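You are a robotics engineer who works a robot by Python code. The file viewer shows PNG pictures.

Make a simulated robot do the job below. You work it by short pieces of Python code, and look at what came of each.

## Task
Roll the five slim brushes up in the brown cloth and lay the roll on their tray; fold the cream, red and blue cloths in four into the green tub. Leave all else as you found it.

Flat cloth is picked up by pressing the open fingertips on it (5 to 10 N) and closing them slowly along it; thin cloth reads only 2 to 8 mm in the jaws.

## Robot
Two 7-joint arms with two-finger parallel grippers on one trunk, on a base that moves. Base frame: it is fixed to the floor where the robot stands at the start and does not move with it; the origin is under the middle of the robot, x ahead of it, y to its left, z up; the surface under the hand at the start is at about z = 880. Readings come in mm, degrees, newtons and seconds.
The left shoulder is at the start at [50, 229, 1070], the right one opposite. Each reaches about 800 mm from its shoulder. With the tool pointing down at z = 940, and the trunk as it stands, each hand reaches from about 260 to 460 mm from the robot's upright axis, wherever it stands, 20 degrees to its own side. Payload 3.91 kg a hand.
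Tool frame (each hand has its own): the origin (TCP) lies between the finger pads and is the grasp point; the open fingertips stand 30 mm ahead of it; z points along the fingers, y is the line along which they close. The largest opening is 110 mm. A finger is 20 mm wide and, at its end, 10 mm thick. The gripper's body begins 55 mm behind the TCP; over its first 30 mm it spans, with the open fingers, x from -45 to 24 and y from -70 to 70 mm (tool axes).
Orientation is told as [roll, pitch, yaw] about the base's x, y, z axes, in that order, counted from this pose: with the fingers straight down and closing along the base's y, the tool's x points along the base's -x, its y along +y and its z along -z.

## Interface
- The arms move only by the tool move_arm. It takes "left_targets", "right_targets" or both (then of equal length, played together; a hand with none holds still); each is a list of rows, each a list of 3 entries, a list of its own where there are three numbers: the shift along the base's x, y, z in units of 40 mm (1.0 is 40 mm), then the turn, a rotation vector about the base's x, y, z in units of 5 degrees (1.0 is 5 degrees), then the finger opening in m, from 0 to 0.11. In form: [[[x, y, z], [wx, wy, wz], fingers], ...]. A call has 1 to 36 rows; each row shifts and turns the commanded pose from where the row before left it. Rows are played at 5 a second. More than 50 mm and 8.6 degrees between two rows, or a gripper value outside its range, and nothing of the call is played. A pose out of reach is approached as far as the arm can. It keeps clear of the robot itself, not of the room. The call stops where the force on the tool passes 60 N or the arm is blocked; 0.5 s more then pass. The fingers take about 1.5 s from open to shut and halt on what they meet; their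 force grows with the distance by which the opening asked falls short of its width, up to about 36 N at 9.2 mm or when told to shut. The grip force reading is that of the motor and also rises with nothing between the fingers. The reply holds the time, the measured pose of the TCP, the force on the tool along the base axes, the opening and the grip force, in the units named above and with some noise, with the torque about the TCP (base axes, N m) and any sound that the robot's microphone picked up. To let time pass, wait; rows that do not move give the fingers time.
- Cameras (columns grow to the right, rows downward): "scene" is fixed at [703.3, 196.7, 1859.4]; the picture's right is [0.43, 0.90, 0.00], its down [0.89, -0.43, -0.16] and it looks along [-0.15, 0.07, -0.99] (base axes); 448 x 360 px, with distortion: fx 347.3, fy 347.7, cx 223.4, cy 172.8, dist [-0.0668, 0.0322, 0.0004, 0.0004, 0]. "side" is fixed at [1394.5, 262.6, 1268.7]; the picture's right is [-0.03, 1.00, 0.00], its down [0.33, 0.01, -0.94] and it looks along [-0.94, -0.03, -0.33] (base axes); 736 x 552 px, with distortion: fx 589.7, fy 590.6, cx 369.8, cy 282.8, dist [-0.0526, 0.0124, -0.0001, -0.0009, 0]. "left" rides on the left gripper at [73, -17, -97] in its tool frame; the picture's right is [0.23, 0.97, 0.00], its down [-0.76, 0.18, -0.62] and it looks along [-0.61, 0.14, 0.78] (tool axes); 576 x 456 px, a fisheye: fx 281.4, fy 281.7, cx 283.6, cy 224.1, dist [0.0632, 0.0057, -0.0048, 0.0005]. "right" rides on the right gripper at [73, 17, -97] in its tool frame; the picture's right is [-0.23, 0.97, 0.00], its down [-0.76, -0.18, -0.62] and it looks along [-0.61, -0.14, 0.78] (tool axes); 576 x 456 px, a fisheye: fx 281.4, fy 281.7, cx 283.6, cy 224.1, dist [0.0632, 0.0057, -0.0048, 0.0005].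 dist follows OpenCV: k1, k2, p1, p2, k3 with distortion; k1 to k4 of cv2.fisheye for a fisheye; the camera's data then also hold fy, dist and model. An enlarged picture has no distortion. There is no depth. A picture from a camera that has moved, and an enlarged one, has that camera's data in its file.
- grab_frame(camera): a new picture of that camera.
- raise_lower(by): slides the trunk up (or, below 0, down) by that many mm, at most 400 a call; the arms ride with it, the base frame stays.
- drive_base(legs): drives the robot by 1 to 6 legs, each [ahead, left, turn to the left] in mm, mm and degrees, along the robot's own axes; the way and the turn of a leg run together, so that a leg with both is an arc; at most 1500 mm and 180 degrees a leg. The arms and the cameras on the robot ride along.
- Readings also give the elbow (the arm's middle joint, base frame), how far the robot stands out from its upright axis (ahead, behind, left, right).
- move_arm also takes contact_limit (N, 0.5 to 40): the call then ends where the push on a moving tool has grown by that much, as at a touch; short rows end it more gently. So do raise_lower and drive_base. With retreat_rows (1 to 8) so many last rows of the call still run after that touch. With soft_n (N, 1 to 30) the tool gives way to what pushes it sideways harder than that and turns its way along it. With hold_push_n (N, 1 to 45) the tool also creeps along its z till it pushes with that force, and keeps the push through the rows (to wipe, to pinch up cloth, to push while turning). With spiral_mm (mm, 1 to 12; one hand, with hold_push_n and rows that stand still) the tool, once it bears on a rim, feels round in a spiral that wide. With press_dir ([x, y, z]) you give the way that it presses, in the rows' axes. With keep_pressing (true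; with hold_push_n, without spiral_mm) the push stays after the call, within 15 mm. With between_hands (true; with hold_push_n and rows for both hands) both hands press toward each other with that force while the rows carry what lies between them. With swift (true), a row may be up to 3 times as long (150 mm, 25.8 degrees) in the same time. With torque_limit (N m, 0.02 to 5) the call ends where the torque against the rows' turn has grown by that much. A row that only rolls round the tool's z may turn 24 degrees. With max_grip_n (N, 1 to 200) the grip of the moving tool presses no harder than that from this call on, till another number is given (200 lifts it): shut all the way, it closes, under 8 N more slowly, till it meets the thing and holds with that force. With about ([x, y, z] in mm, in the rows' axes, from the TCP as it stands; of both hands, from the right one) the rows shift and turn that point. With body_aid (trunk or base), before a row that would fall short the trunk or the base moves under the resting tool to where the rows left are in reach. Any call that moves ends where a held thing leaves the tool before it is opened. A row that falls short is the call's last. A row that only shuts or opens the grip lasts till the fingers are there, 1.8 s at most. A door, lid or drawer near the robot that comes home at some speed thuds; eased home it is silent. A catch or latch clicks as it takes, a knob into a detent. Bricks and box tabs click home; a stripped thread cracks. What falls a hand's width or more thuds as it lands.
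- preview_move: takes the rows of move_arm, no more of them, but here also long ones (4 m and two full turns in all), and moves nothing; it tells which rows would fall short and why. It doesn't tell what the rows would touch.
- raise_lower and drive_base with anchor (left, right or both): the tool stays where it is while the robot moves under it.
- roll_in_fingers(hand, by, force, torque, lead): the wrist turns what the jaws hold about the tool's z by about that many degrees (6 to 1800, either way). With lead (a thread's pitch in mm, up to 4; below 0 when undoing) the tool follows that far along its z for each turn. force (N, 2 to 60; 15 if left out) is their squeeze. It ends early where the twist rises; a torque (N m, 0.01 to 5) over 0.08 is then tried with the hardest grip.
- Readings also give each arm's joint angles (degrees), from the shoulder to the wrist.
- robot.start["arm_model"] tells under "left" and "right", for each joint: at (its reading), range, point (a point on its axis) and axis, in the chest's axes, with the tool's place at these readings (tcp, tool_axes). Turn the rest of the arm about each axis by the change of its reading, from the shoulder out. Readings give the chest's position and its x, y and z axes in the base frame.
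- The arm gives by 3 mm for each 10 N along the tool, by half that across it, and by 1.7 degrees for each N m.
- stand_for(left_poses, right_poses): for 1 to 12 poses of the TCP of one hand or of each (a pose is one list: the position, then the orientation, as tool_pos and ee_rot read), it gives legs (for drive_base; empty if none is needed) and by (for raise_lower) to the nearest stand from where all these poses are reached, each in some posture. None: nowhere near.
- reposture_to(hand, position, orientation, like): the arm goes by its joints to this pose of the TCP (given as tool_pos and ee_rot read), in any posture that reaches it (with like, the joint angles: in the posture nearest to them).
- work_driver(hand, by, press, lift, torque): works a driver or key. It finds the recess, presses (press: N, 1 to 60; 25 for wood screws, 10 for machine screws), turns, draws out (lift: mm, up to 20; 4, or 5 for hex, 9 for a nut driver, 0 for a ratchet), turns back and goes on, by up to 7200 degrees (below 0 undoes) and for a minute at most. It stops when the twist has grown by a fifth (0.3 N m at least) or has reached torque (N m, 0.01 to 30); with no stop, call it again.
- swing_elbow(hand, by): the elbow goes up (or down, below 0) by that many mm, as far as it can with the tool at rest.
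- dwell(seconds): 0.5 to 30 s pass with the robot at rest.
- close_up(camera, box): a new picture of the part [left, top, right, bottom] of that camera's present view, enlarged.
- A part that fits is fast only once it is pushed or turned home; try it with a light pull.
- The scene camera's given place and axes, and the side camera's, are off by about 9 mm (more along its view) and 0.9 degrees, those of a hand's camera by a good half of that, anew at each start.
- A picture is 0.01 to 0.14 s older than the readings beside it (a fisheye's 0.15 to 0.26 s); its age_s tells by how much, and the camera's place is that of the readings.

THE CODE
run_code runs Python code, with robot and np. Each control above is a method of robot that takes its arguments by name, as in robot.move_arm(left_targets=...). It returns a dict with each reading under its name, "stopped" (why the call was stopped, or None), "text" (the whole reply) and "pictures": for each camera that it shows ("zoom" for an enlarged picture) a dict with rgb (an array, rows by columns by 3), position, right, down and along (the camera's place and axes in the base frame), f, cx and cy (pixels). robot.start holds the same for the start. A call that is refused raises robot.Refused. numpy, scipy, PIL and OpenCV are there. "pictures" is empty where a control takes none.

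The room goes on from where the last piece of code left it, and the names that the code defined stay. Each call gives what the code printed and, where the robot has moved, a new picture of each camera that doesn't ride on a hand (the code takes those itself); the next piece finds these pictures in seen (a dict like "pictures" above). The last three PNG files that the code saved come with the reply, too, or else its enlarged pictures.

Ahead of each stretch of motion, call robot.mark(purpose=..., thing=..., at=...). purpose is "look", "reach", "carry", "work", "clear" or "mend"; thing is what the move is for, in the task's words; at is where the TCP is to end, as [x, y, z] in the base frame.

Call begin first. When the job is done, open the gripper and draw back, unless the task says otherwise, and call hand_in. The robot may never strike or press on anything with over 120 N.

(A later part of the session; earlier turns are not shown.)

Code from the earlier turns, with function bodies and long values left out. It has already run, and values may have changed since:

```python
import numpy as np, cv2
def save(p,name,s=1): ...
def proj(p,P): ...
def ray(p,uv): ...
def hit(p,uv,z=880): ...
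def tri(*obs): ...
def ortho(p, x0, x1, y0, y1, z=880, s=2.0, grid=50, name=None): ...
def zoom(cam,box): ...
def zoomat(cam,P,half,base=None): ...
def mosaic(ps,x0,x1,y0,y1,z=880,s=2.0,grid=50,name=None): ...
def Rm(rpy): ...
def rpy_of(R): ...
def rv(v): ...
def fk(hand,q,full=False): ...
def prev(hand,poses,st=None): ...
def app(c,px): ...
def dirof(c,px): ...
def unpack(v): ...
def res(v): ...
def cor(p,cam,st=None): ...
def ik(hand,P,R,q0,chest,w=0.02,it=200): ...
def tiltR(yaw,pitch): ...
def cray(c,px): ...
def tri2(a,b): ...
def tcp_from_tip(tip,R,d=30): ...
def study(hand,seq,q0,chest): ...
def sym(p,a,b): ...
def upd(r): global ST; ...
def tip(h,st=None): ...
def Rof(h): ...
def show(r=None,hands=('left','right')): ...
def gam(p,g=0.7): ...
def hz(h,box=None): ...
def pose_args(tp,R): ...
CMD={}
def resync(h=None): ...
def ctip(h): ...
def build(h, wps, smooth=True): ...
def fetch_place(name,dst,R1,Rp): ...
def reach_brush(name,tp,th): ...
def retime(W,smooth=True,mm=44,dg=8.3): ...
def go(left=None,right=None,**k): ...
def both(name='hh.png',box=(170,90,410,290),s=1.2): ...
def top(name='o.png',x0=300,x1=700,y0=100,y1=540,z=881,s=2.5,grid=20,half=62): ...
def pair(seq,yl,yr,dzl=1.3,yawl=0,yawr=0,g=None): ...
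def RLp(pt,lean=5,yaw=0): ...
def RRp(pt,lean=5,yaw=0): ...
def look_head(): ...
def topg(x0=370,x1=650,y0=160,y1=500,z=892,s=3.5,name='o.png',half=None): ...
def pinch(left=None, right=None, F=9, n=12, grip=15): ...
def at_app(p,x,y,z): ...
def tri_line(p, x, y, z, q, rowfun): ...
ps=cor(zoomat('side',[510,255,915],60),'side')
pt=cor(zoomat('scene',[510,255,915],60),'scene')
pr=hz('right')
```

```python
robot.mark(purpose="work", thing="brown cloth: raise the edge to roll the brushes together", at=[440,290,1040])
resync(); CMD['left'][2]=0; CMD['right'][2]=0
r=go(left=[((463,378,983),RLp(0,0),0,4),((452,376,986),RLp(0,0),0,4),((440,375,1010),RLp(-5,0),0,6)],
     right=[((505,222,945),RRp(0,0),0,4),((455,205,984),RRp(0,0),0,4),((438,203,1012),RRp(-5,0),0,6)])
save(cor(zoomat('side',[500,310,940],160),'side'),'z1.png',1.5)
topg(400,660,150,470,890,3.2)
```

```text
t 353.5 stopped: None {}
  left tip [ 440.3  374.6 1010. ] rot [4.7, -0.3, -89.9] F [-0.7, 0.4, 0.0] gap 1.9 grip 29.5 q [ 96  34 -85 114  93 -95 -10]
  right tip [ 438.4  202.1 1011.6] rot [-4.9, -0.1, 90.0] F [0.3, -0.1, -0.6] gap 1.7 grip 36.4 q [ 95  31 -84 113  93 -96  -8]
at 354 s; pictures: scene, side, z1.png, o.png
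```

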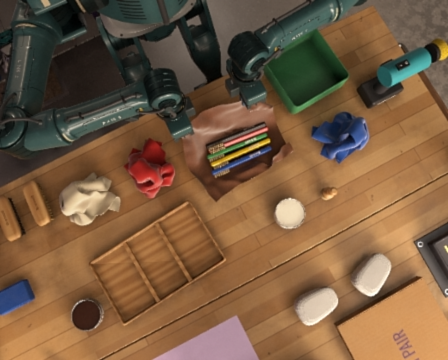

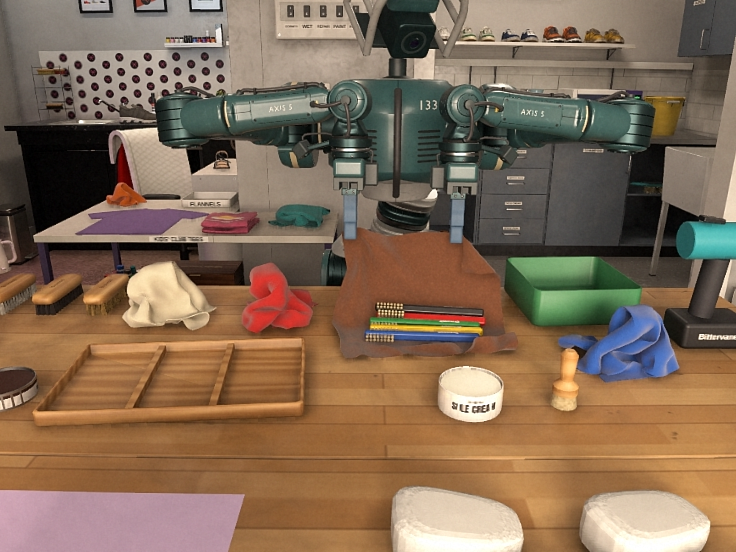

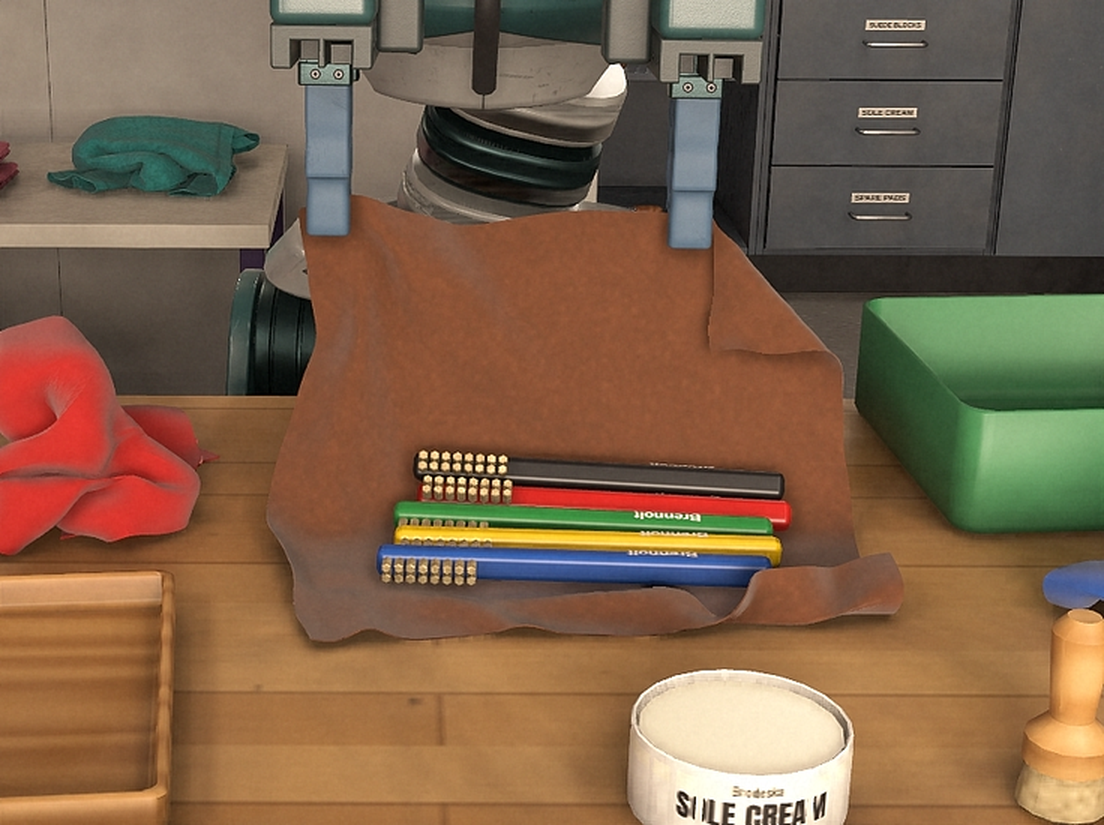

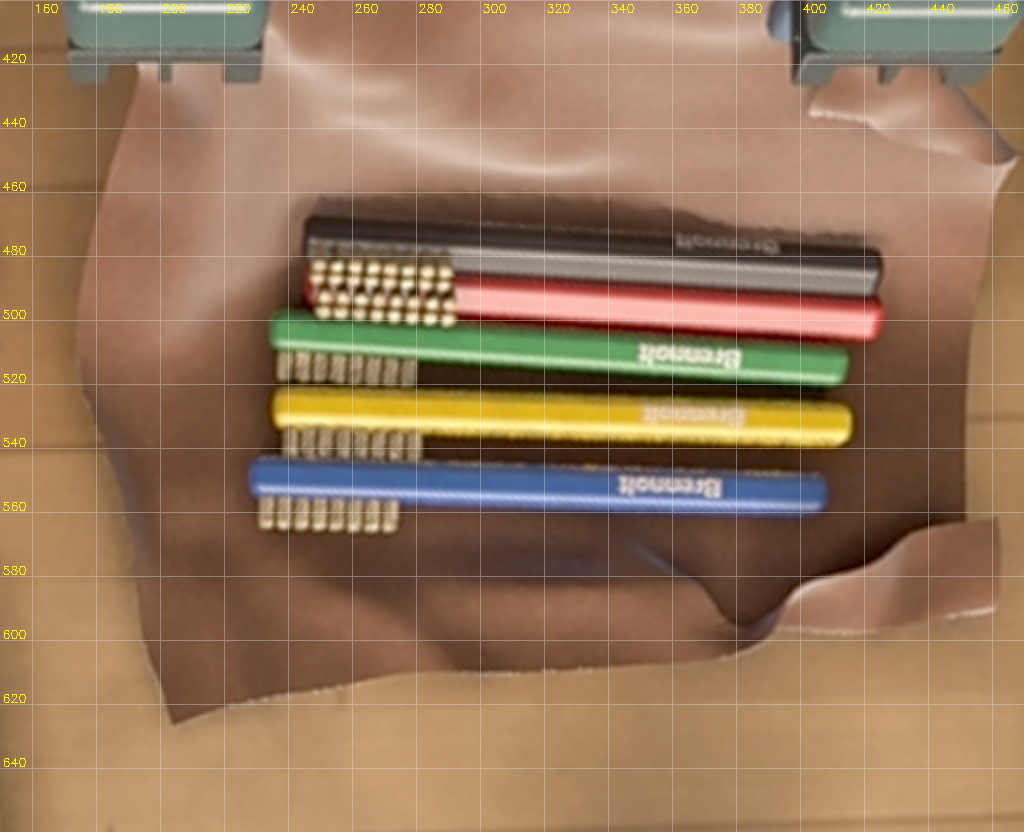

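```python
robot.mark(purpose="work", thing="brown cloth: swing the flap over the brushes", at=[550,290,1052])
r=go(left=[((495,375,1026),RLp(0,0),0,3),((552,375,1022),RLp(8,0),0,3)],
     right=[((493,203,1028),RRp(0,0),0,3),((550,203,1024),RRp(8,0),0,3)])
ps=cor(zoomat('side',[520,320,930],130),'side'); save(ps,'z1.png',1.5)
topg(440,660,150,470,890,3.2)
both()
```

```text
t 355.3 stopped: None {}
  left tip [ 552.2  374.6 1021.9] rot [-7.8, -0.5, -89.9] F [-1.0, 0.5, 0.4] gap 1.9 grip 28.9 q [  96   20  -85   72  100 -102  -37]
  right tip [ 550.   202.4 1023.5] rot [7.6, 0.2, 90.0] F [-0.1, 0.0, -0.3] gap 1.7 grip 36.4 q [  96   18  -85   71   99 -102  -35]
at 356 s; pictures: scene, side, z1.png, o.png, hh.png
```

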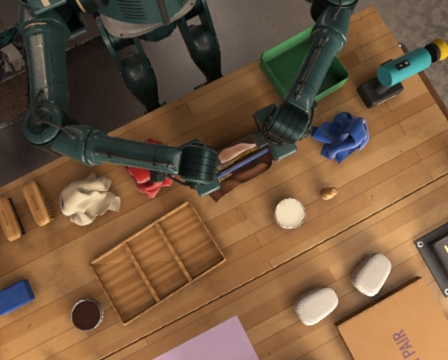

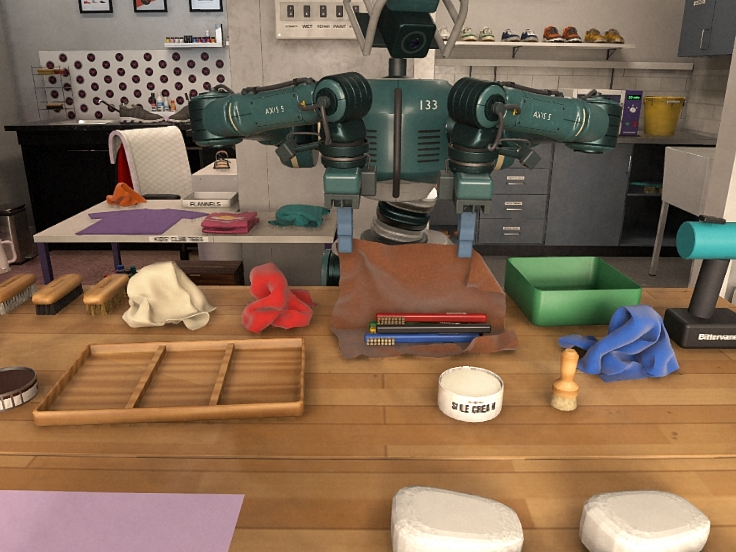

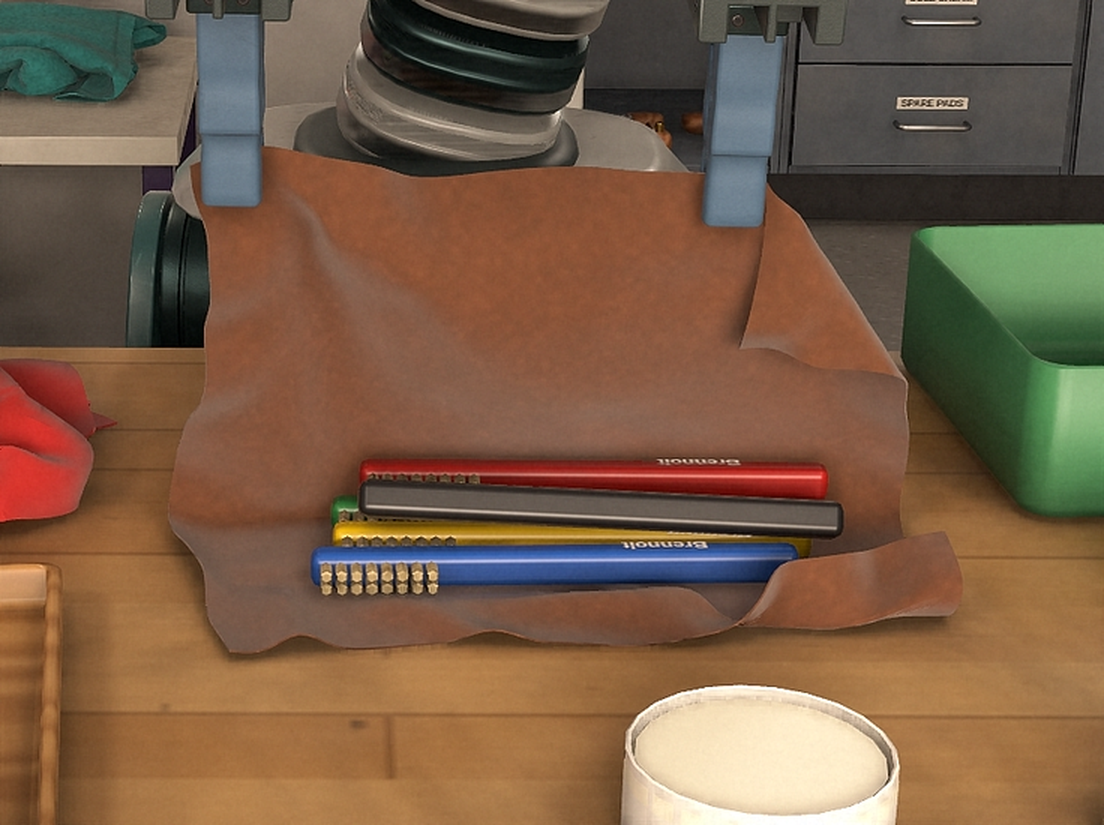

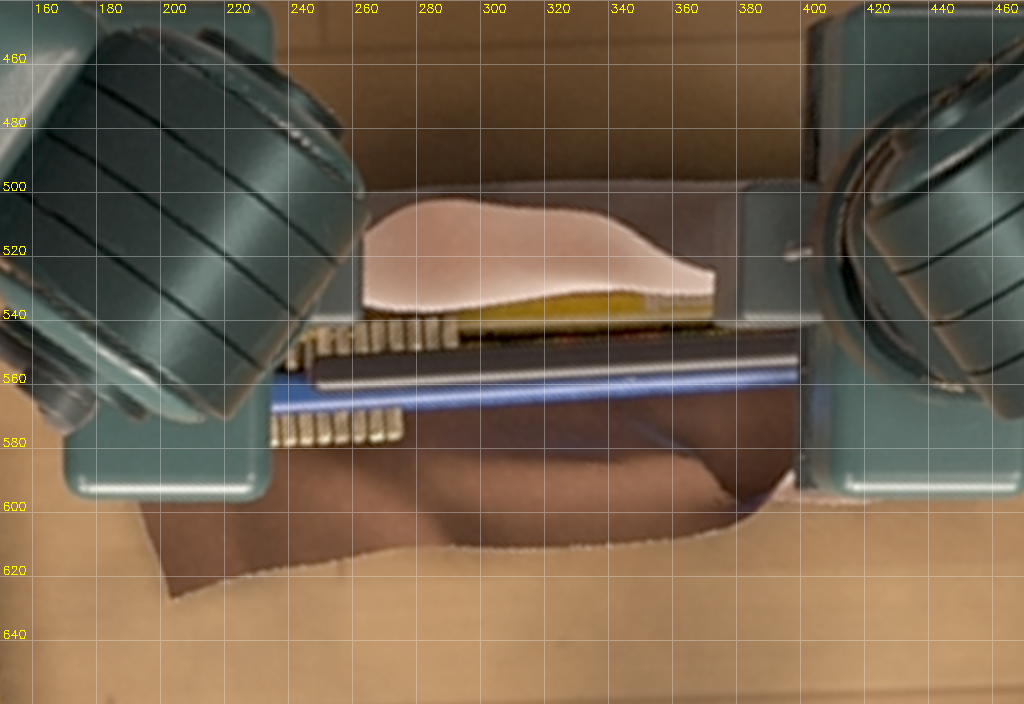

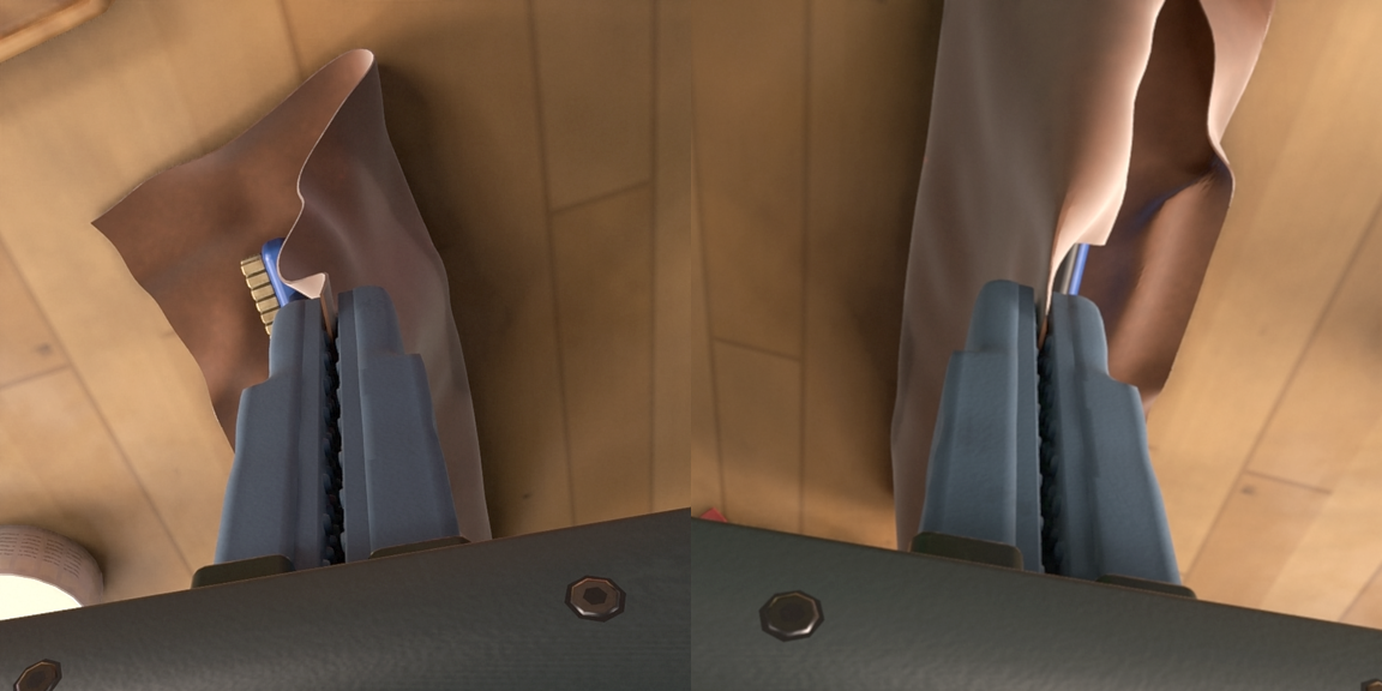

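```python
r=go(left=[((585,375,1040),RLp(8,0),0,4)], right=[((581,203,1034),RRp(8,0),0,4)])
ps=cor(zoomat('side',[540,320,920],120),'side'); save(ps,'z1.png',1.5)
topg(440,660,150,470,890,3.2)
both()
```

```text
t 357.1 stopped: None {}
  left tip [ 584.9  373.8 1039.6] rot [-8.1, -0.3, -89.9] F [-1.0, 0.6, 0.3] gap 1.9 grip 29.4 q [  97   15  -85   58   98 -105  -44]
  right tip [ 580.7  202.  1033.3] rot [7.9, -0.1, 90.0] F [0.0, 0.0, 0.0] gap 1.7 grip 36.6 q [  96   13  -85   59   98 -104  -42]
at 358 s; pictures: scene, side, z1.png, o.png, hh.png
```

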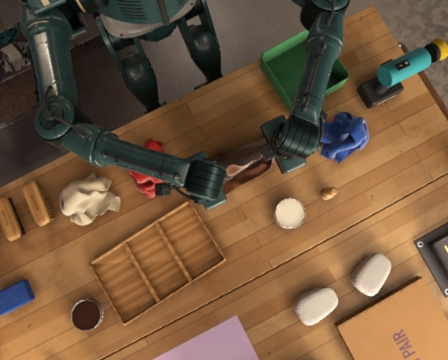

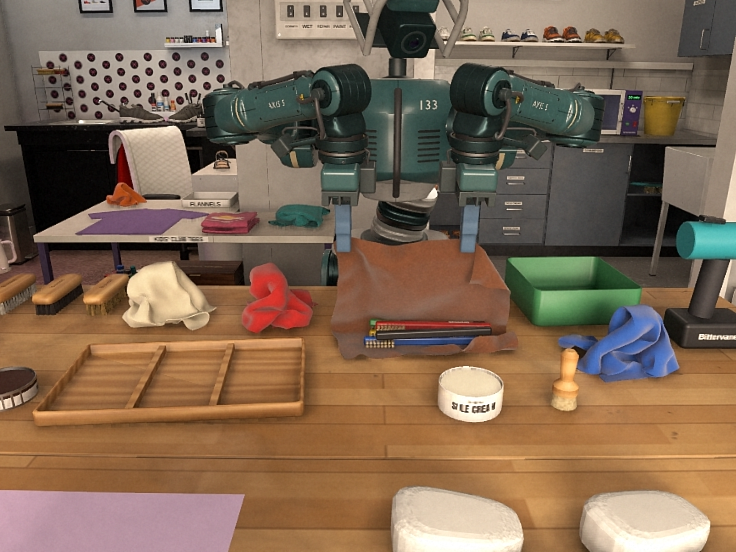

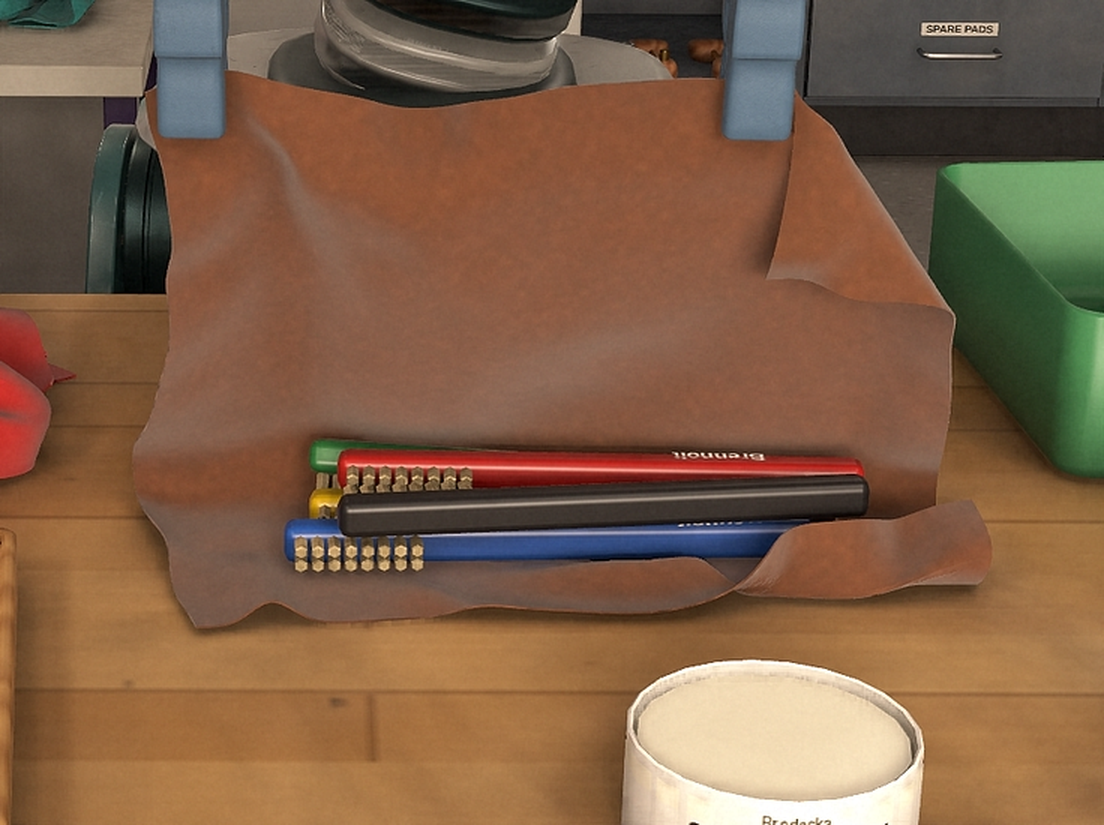

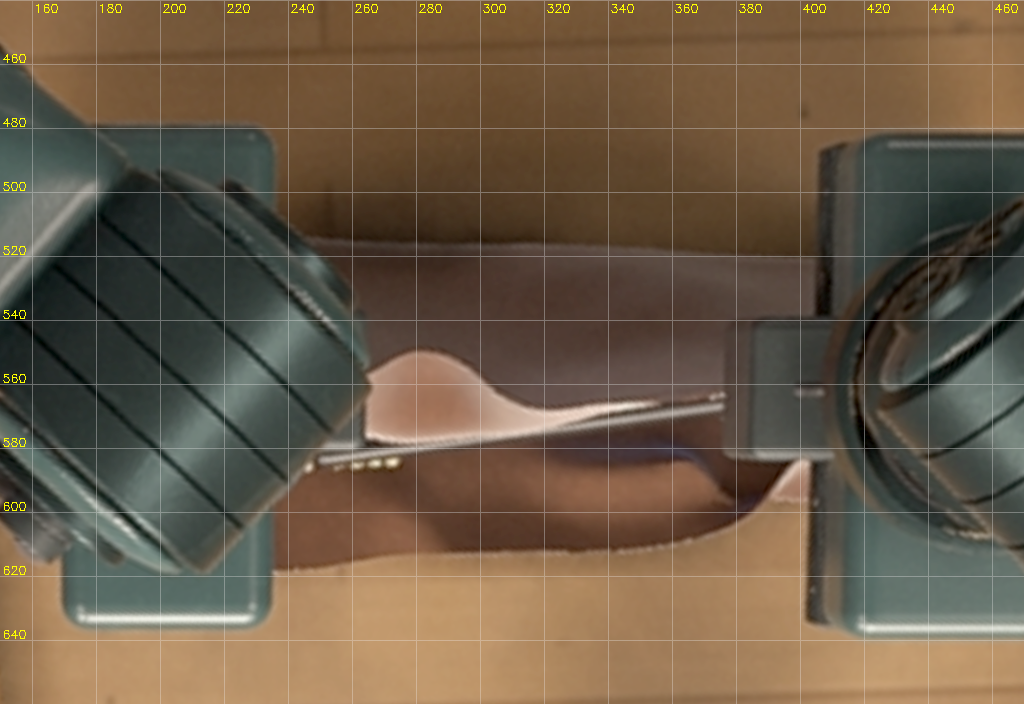

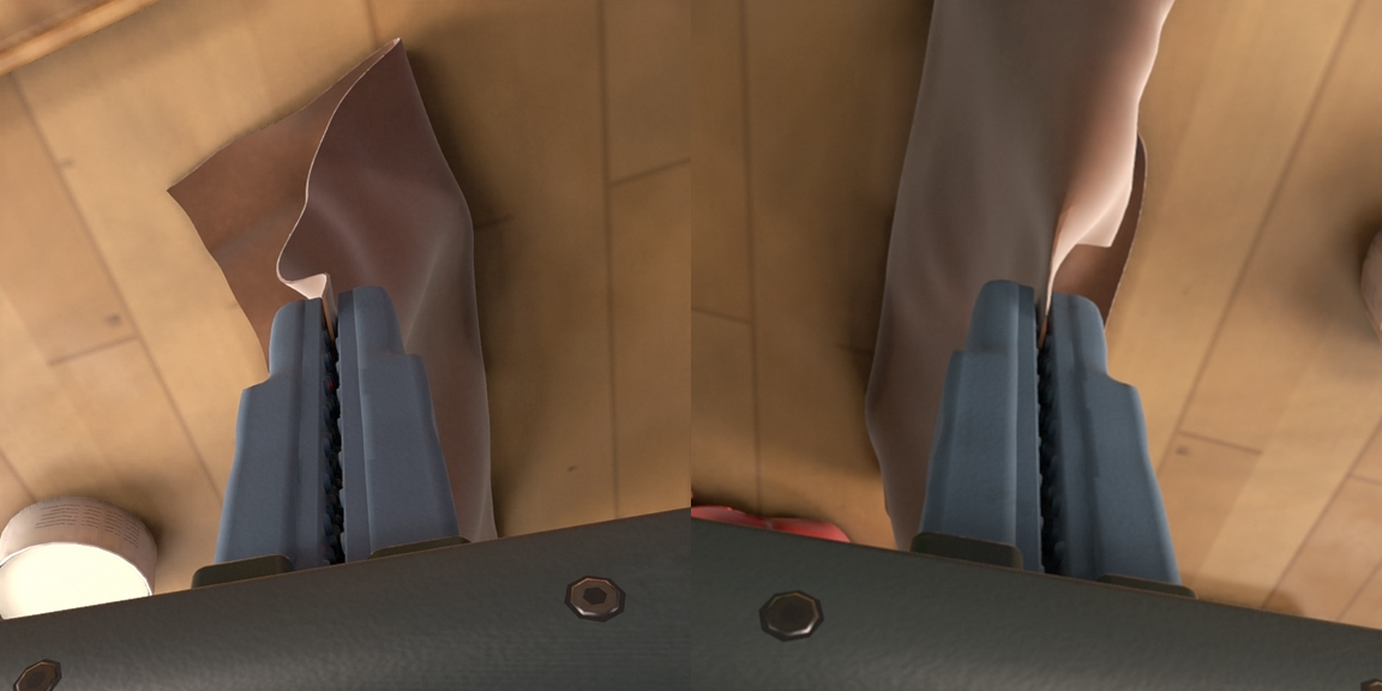

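```python
robot.mark(purpose="work", thing="brown cloth: drape the long flap over the brushes", at=[662,290,925])
r=go(left=[((622,377,1016),RLp(4,0),0,3),((654,379,976),RLp(-2,0),0,3),((670,380,930),RLp(-6,0),0,3),((672,380,900),RLp(-7,0),0,3)],
     right=[((614,203,1008),RRp(4,0),0,3),((644,203,970),RRp(-2,0),0,3),((658,203,927),RRp(-6,0),0,3),((659,203,899),RRp(-7,0),0,3)])
ps=cor(zoomat('side',[580,320,910],140),'side'); save(ps,'z1.png',1.5)
topg(480,720,150,470,890,3.2)
both()
```

```text
t 360.8 stopped: None {}
  left tip [671.5 379.5 900. ] rot [7.1, -0.3, -90.0] F [-1.0, 0.3, 0.5] gap 1.9 grip 29.3 q [ 85  11 -91  48  84 -79 -52]
  right tip [659.2 202.  898.6] rot [-7.0, 0.0, 89.9] F [0.0, -0.1, -0.2] gap 1.7 grip 36.0 q [ 85  10 -91  51  83 -80 -48]
at 361 s; pictures: scene, side, z1.png, o.png, hh.png
```

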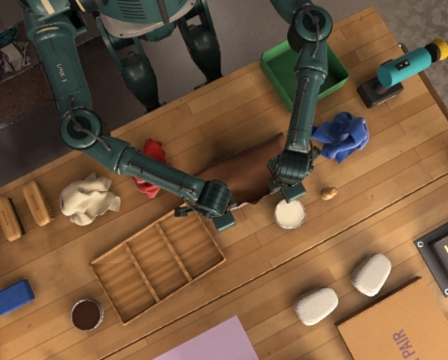

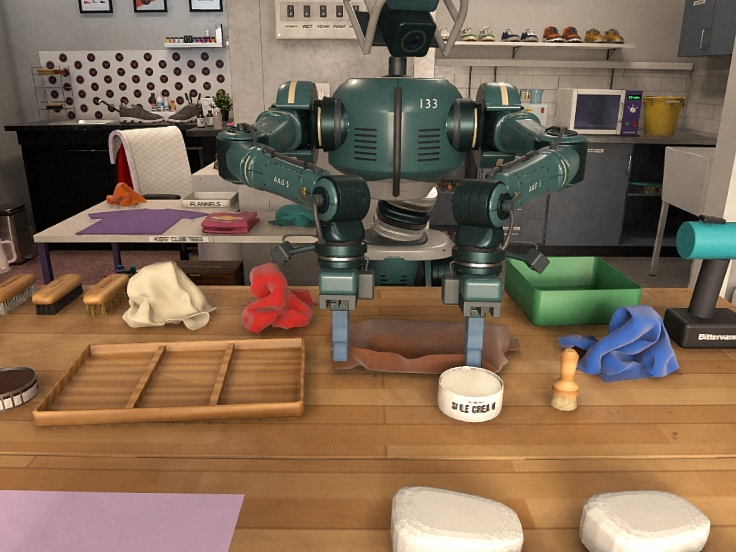

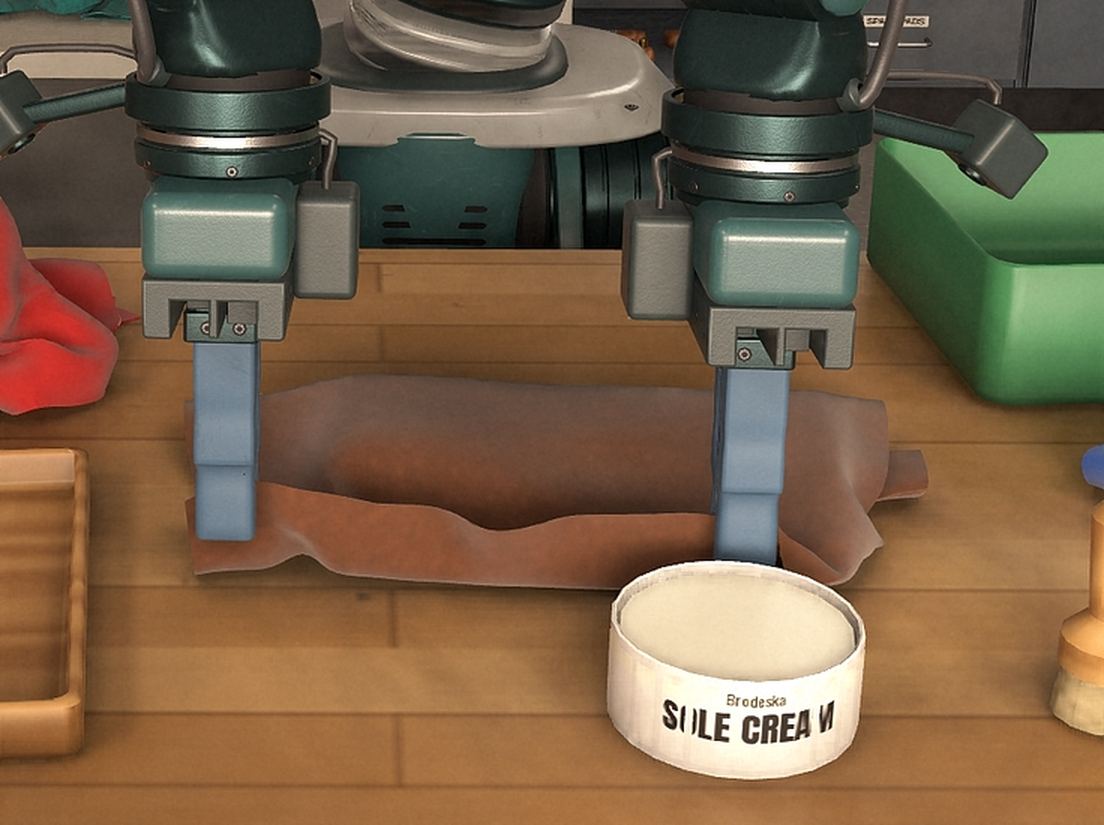

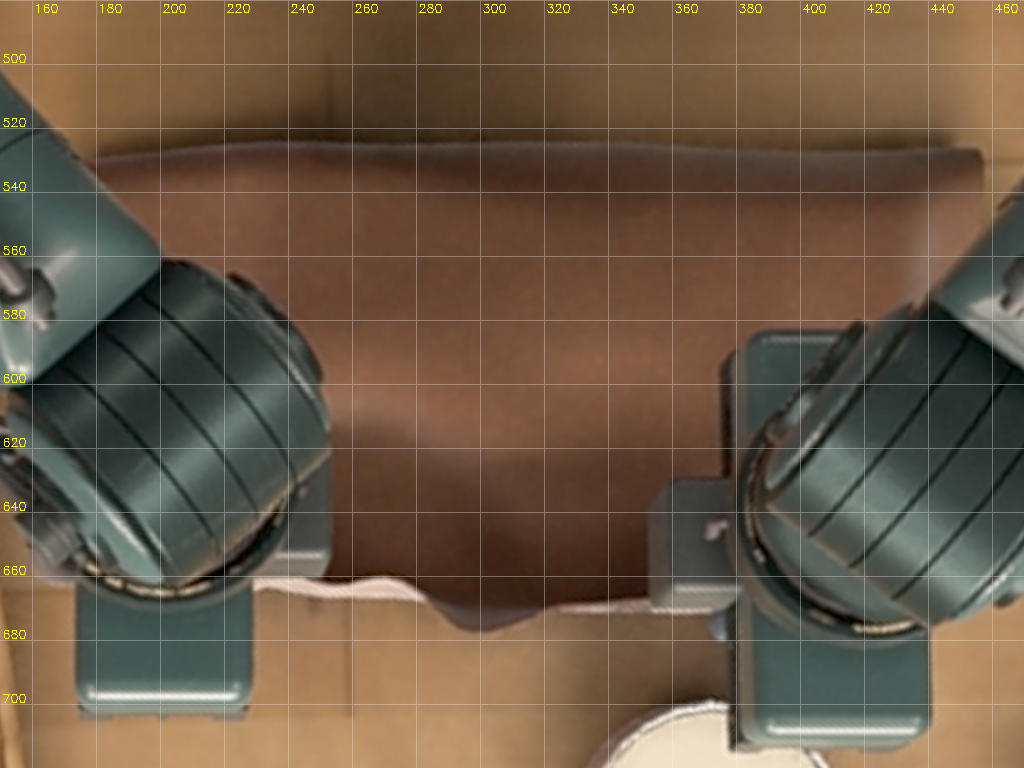

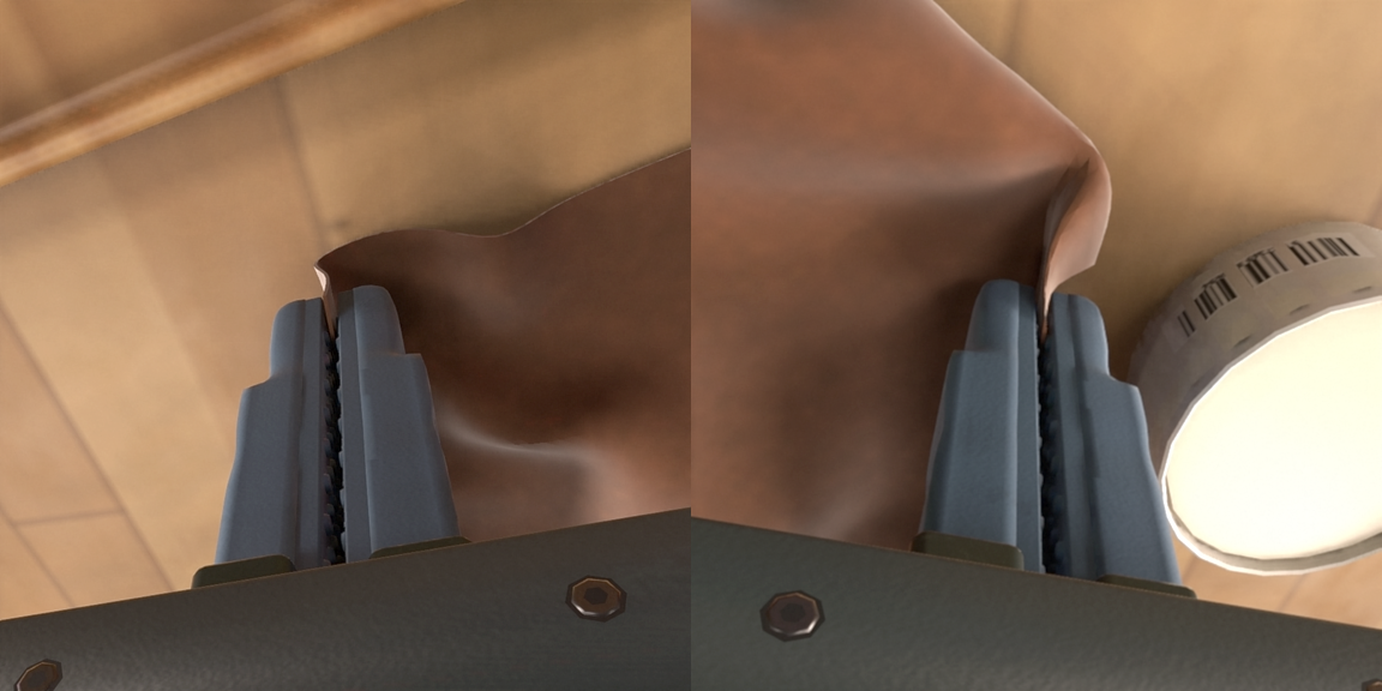

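```python
robot.mark(purpose="reach", thing="brown cloth: both layers at the roll's right end", at=[594,211,945])
r=go(right=[((672,203,897),RRp(-9,0),0,3),((682,203,896),RRp(-11,0),18,3),((702,203,895),RRp(-14,0),22,3),((698,203,925),RRp(-13,0),30,3),((640,208,950),RRp(-5,0),42,4),((596,211,925),RRp(0,0),42,4)])
ps=cor(zoomat('side',[580,320,910],140),'side'); save(ps,'z1.png',1.5)
pr=hz('right'); save(pr,'z3.png',1.8)
mosaic([pr],510,710,150,320,883,4.5,20,'m1.png')
```

```text
t 365.5 stopped: None {}
  right tip [595.8 209.4 924.9] rot [-0.4, 0.1, 90.0] F [0.2, 0.0, -0.2] gap 41.7 grip 0.1 q [ 87  15 -90  67  88 -88 -38]
at 366 s; pictures: scene, side, z1.png, z3.png, m1.png
```

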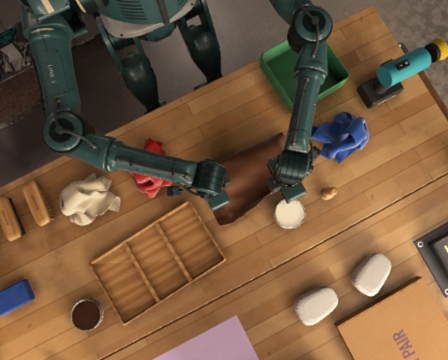

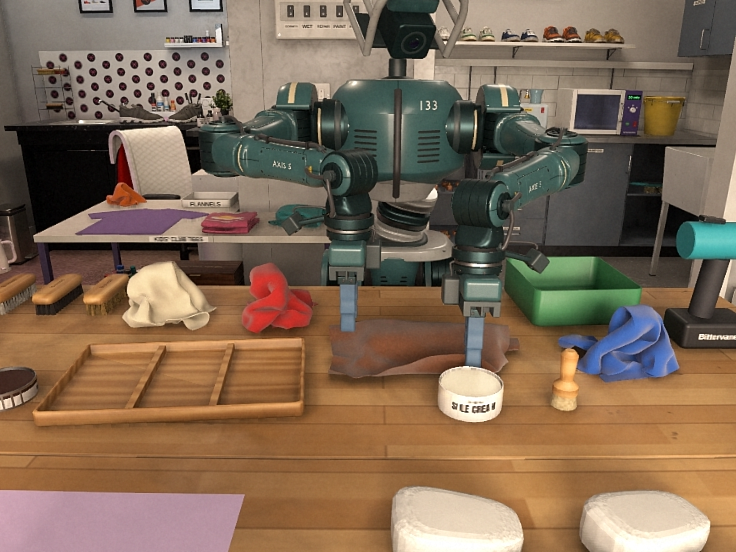

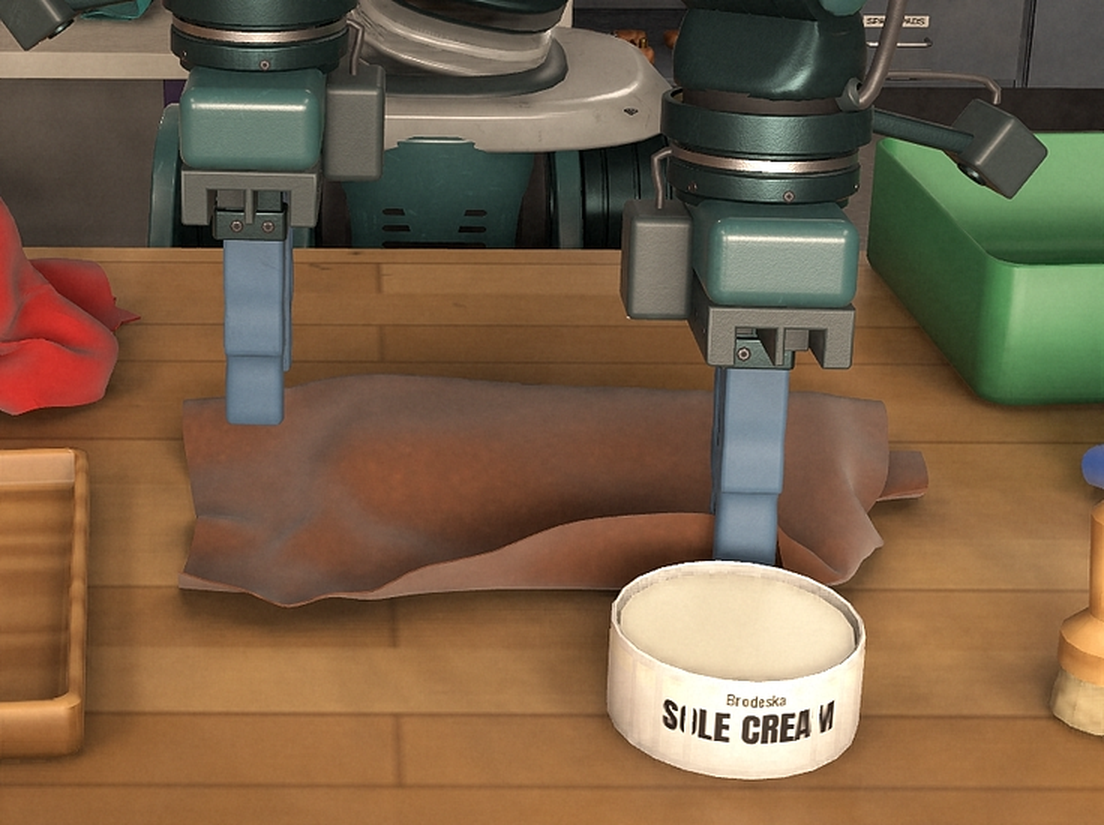

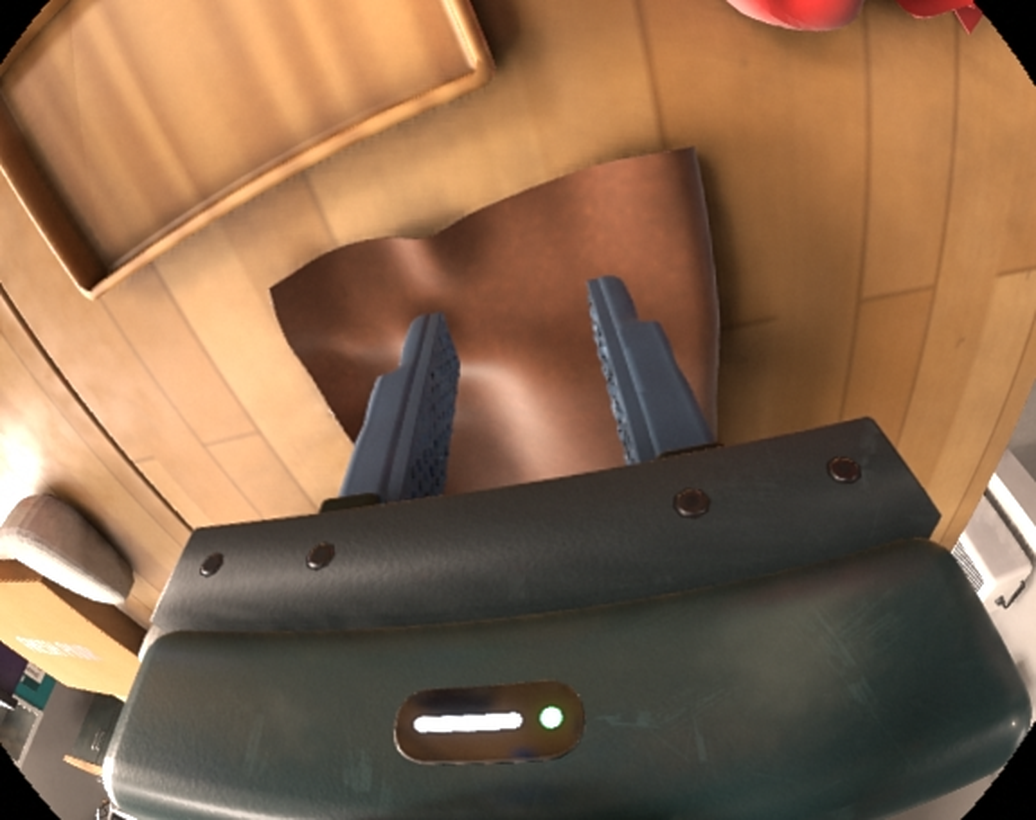

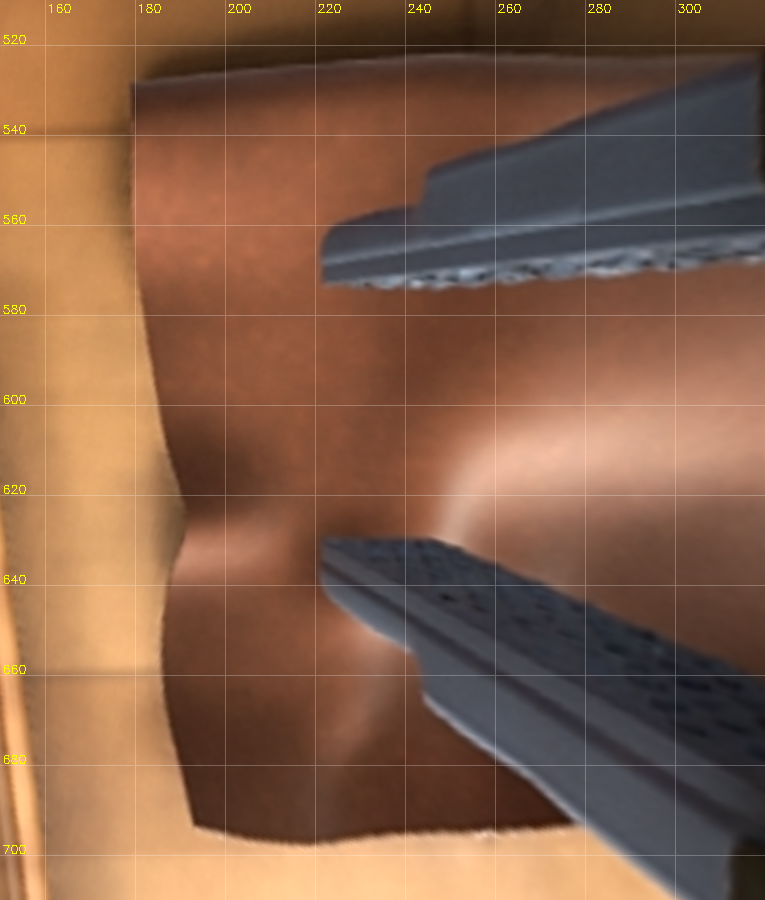

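```python
import inspect
robot.mark(purpose="reach", thing="brown cloth: pinch both layers at the right end", at=[594,211,912])
pinch(right=((594,211),RRp(0,0),40,(-2,0)), F=9)
ps=cor(zoomat('side',[580,260,910],100),'side'); save(ps,'z1.png',1.5)
pr=hz('right'); save(pr,'z3.png',1.8)
```

```text
t 373.7 stopped: None {}
  right tip [593.3 212.6 880. ] rot [0.0, -0.3, 89.9] F [0.9, 0.1, 8.8] gap 1.9 grip 35.8 q [ 84  14 -92  65  86 -84 -39]
at 374 s; pictures: scene, side, z1.png, z3.png
```

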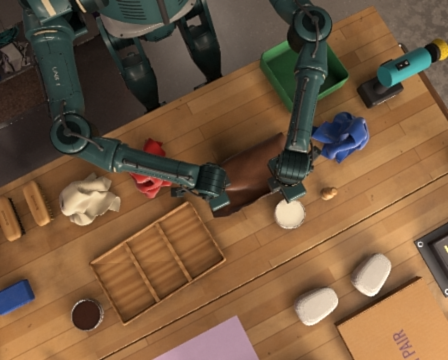

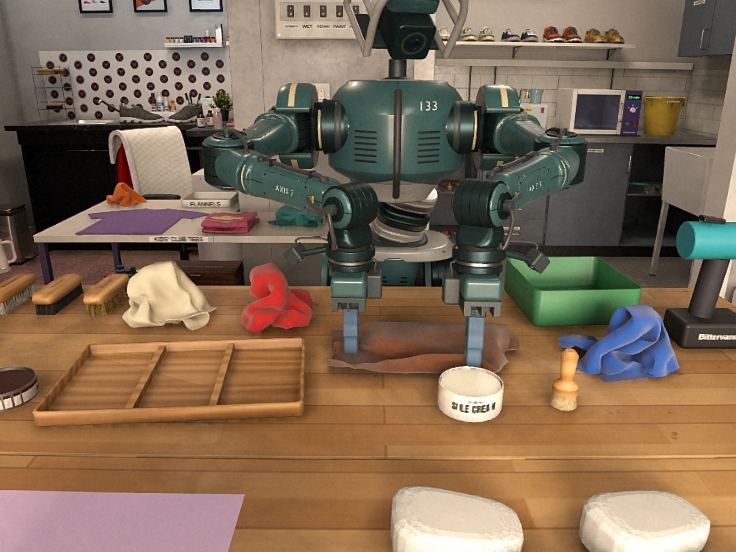

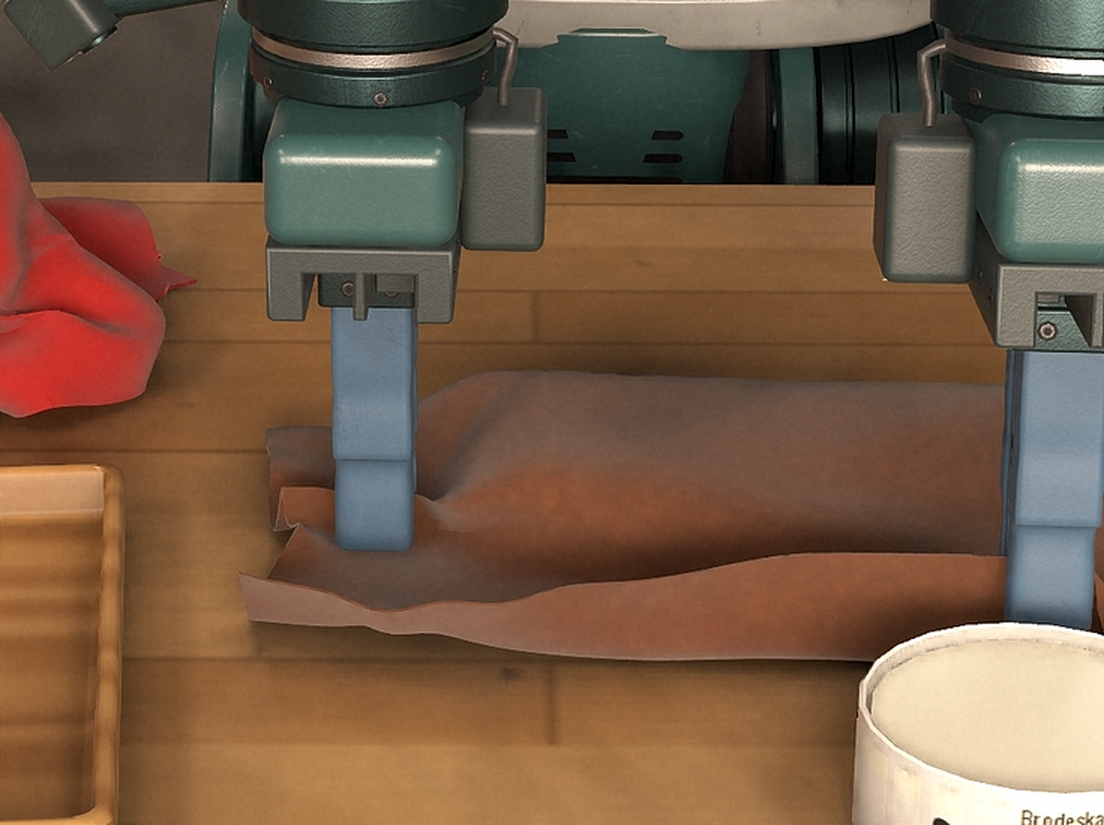

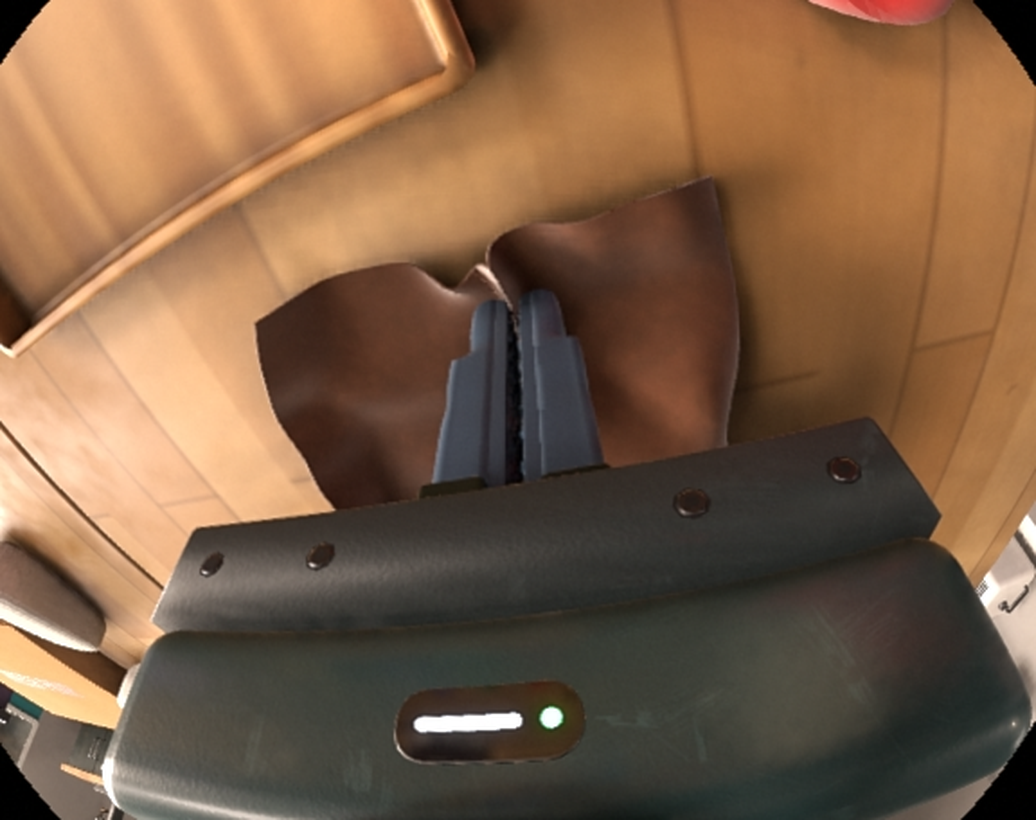

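```python
resync(); CMD['left'][2]=0; CMD['right'][2]=0
robot.mark(purpose="reach", thing="brown cloth: both layers at the roll's left end", at=[585,440,950])
r=go(left=[((675,380,899),RLp(-7,0),14,3),((678,384,930),RLp(-7,0),18,3),((635,420,950),RLp(-3,0),38,4),((586,440,930),RLp(0,0),38,4)],
     right=[((593,212,886),RRp(0,0),0,3),((593,212,892),RRp(0,0),0,3),((593,211,898),RRp(0,0),0,4),((593,211,902),RRp(0,0),0,4)])
ps=cor(zoomat('side',[580,320,910],150),'side'); save(ps,'z1.png',1.5)
pl=hz('left'); mosaic([pl],510,710,340,480,886,4.5,20,'m1.png')
both()
```

```text
t 377.9 stopped: None {}
  left tip [586.2 439.6 929.8] rot [0.1, 0.1, -90.1] F [-0.9, 0.3, 0.3] gap 38.2 grip 0.1 q [ 88  30 -90  77  88 -89 -43]
  right tip [591.4 210.4 896.8] rot [0.2, 0.2, 89.9] F [-0.2, -0.3, -0.4] gap 1.9 grip 36.1 q [ 85  15 -91  67  87 -86 -38]
at 378 s; pictures: scene, side, z1.png, m1.png, hh.png
```

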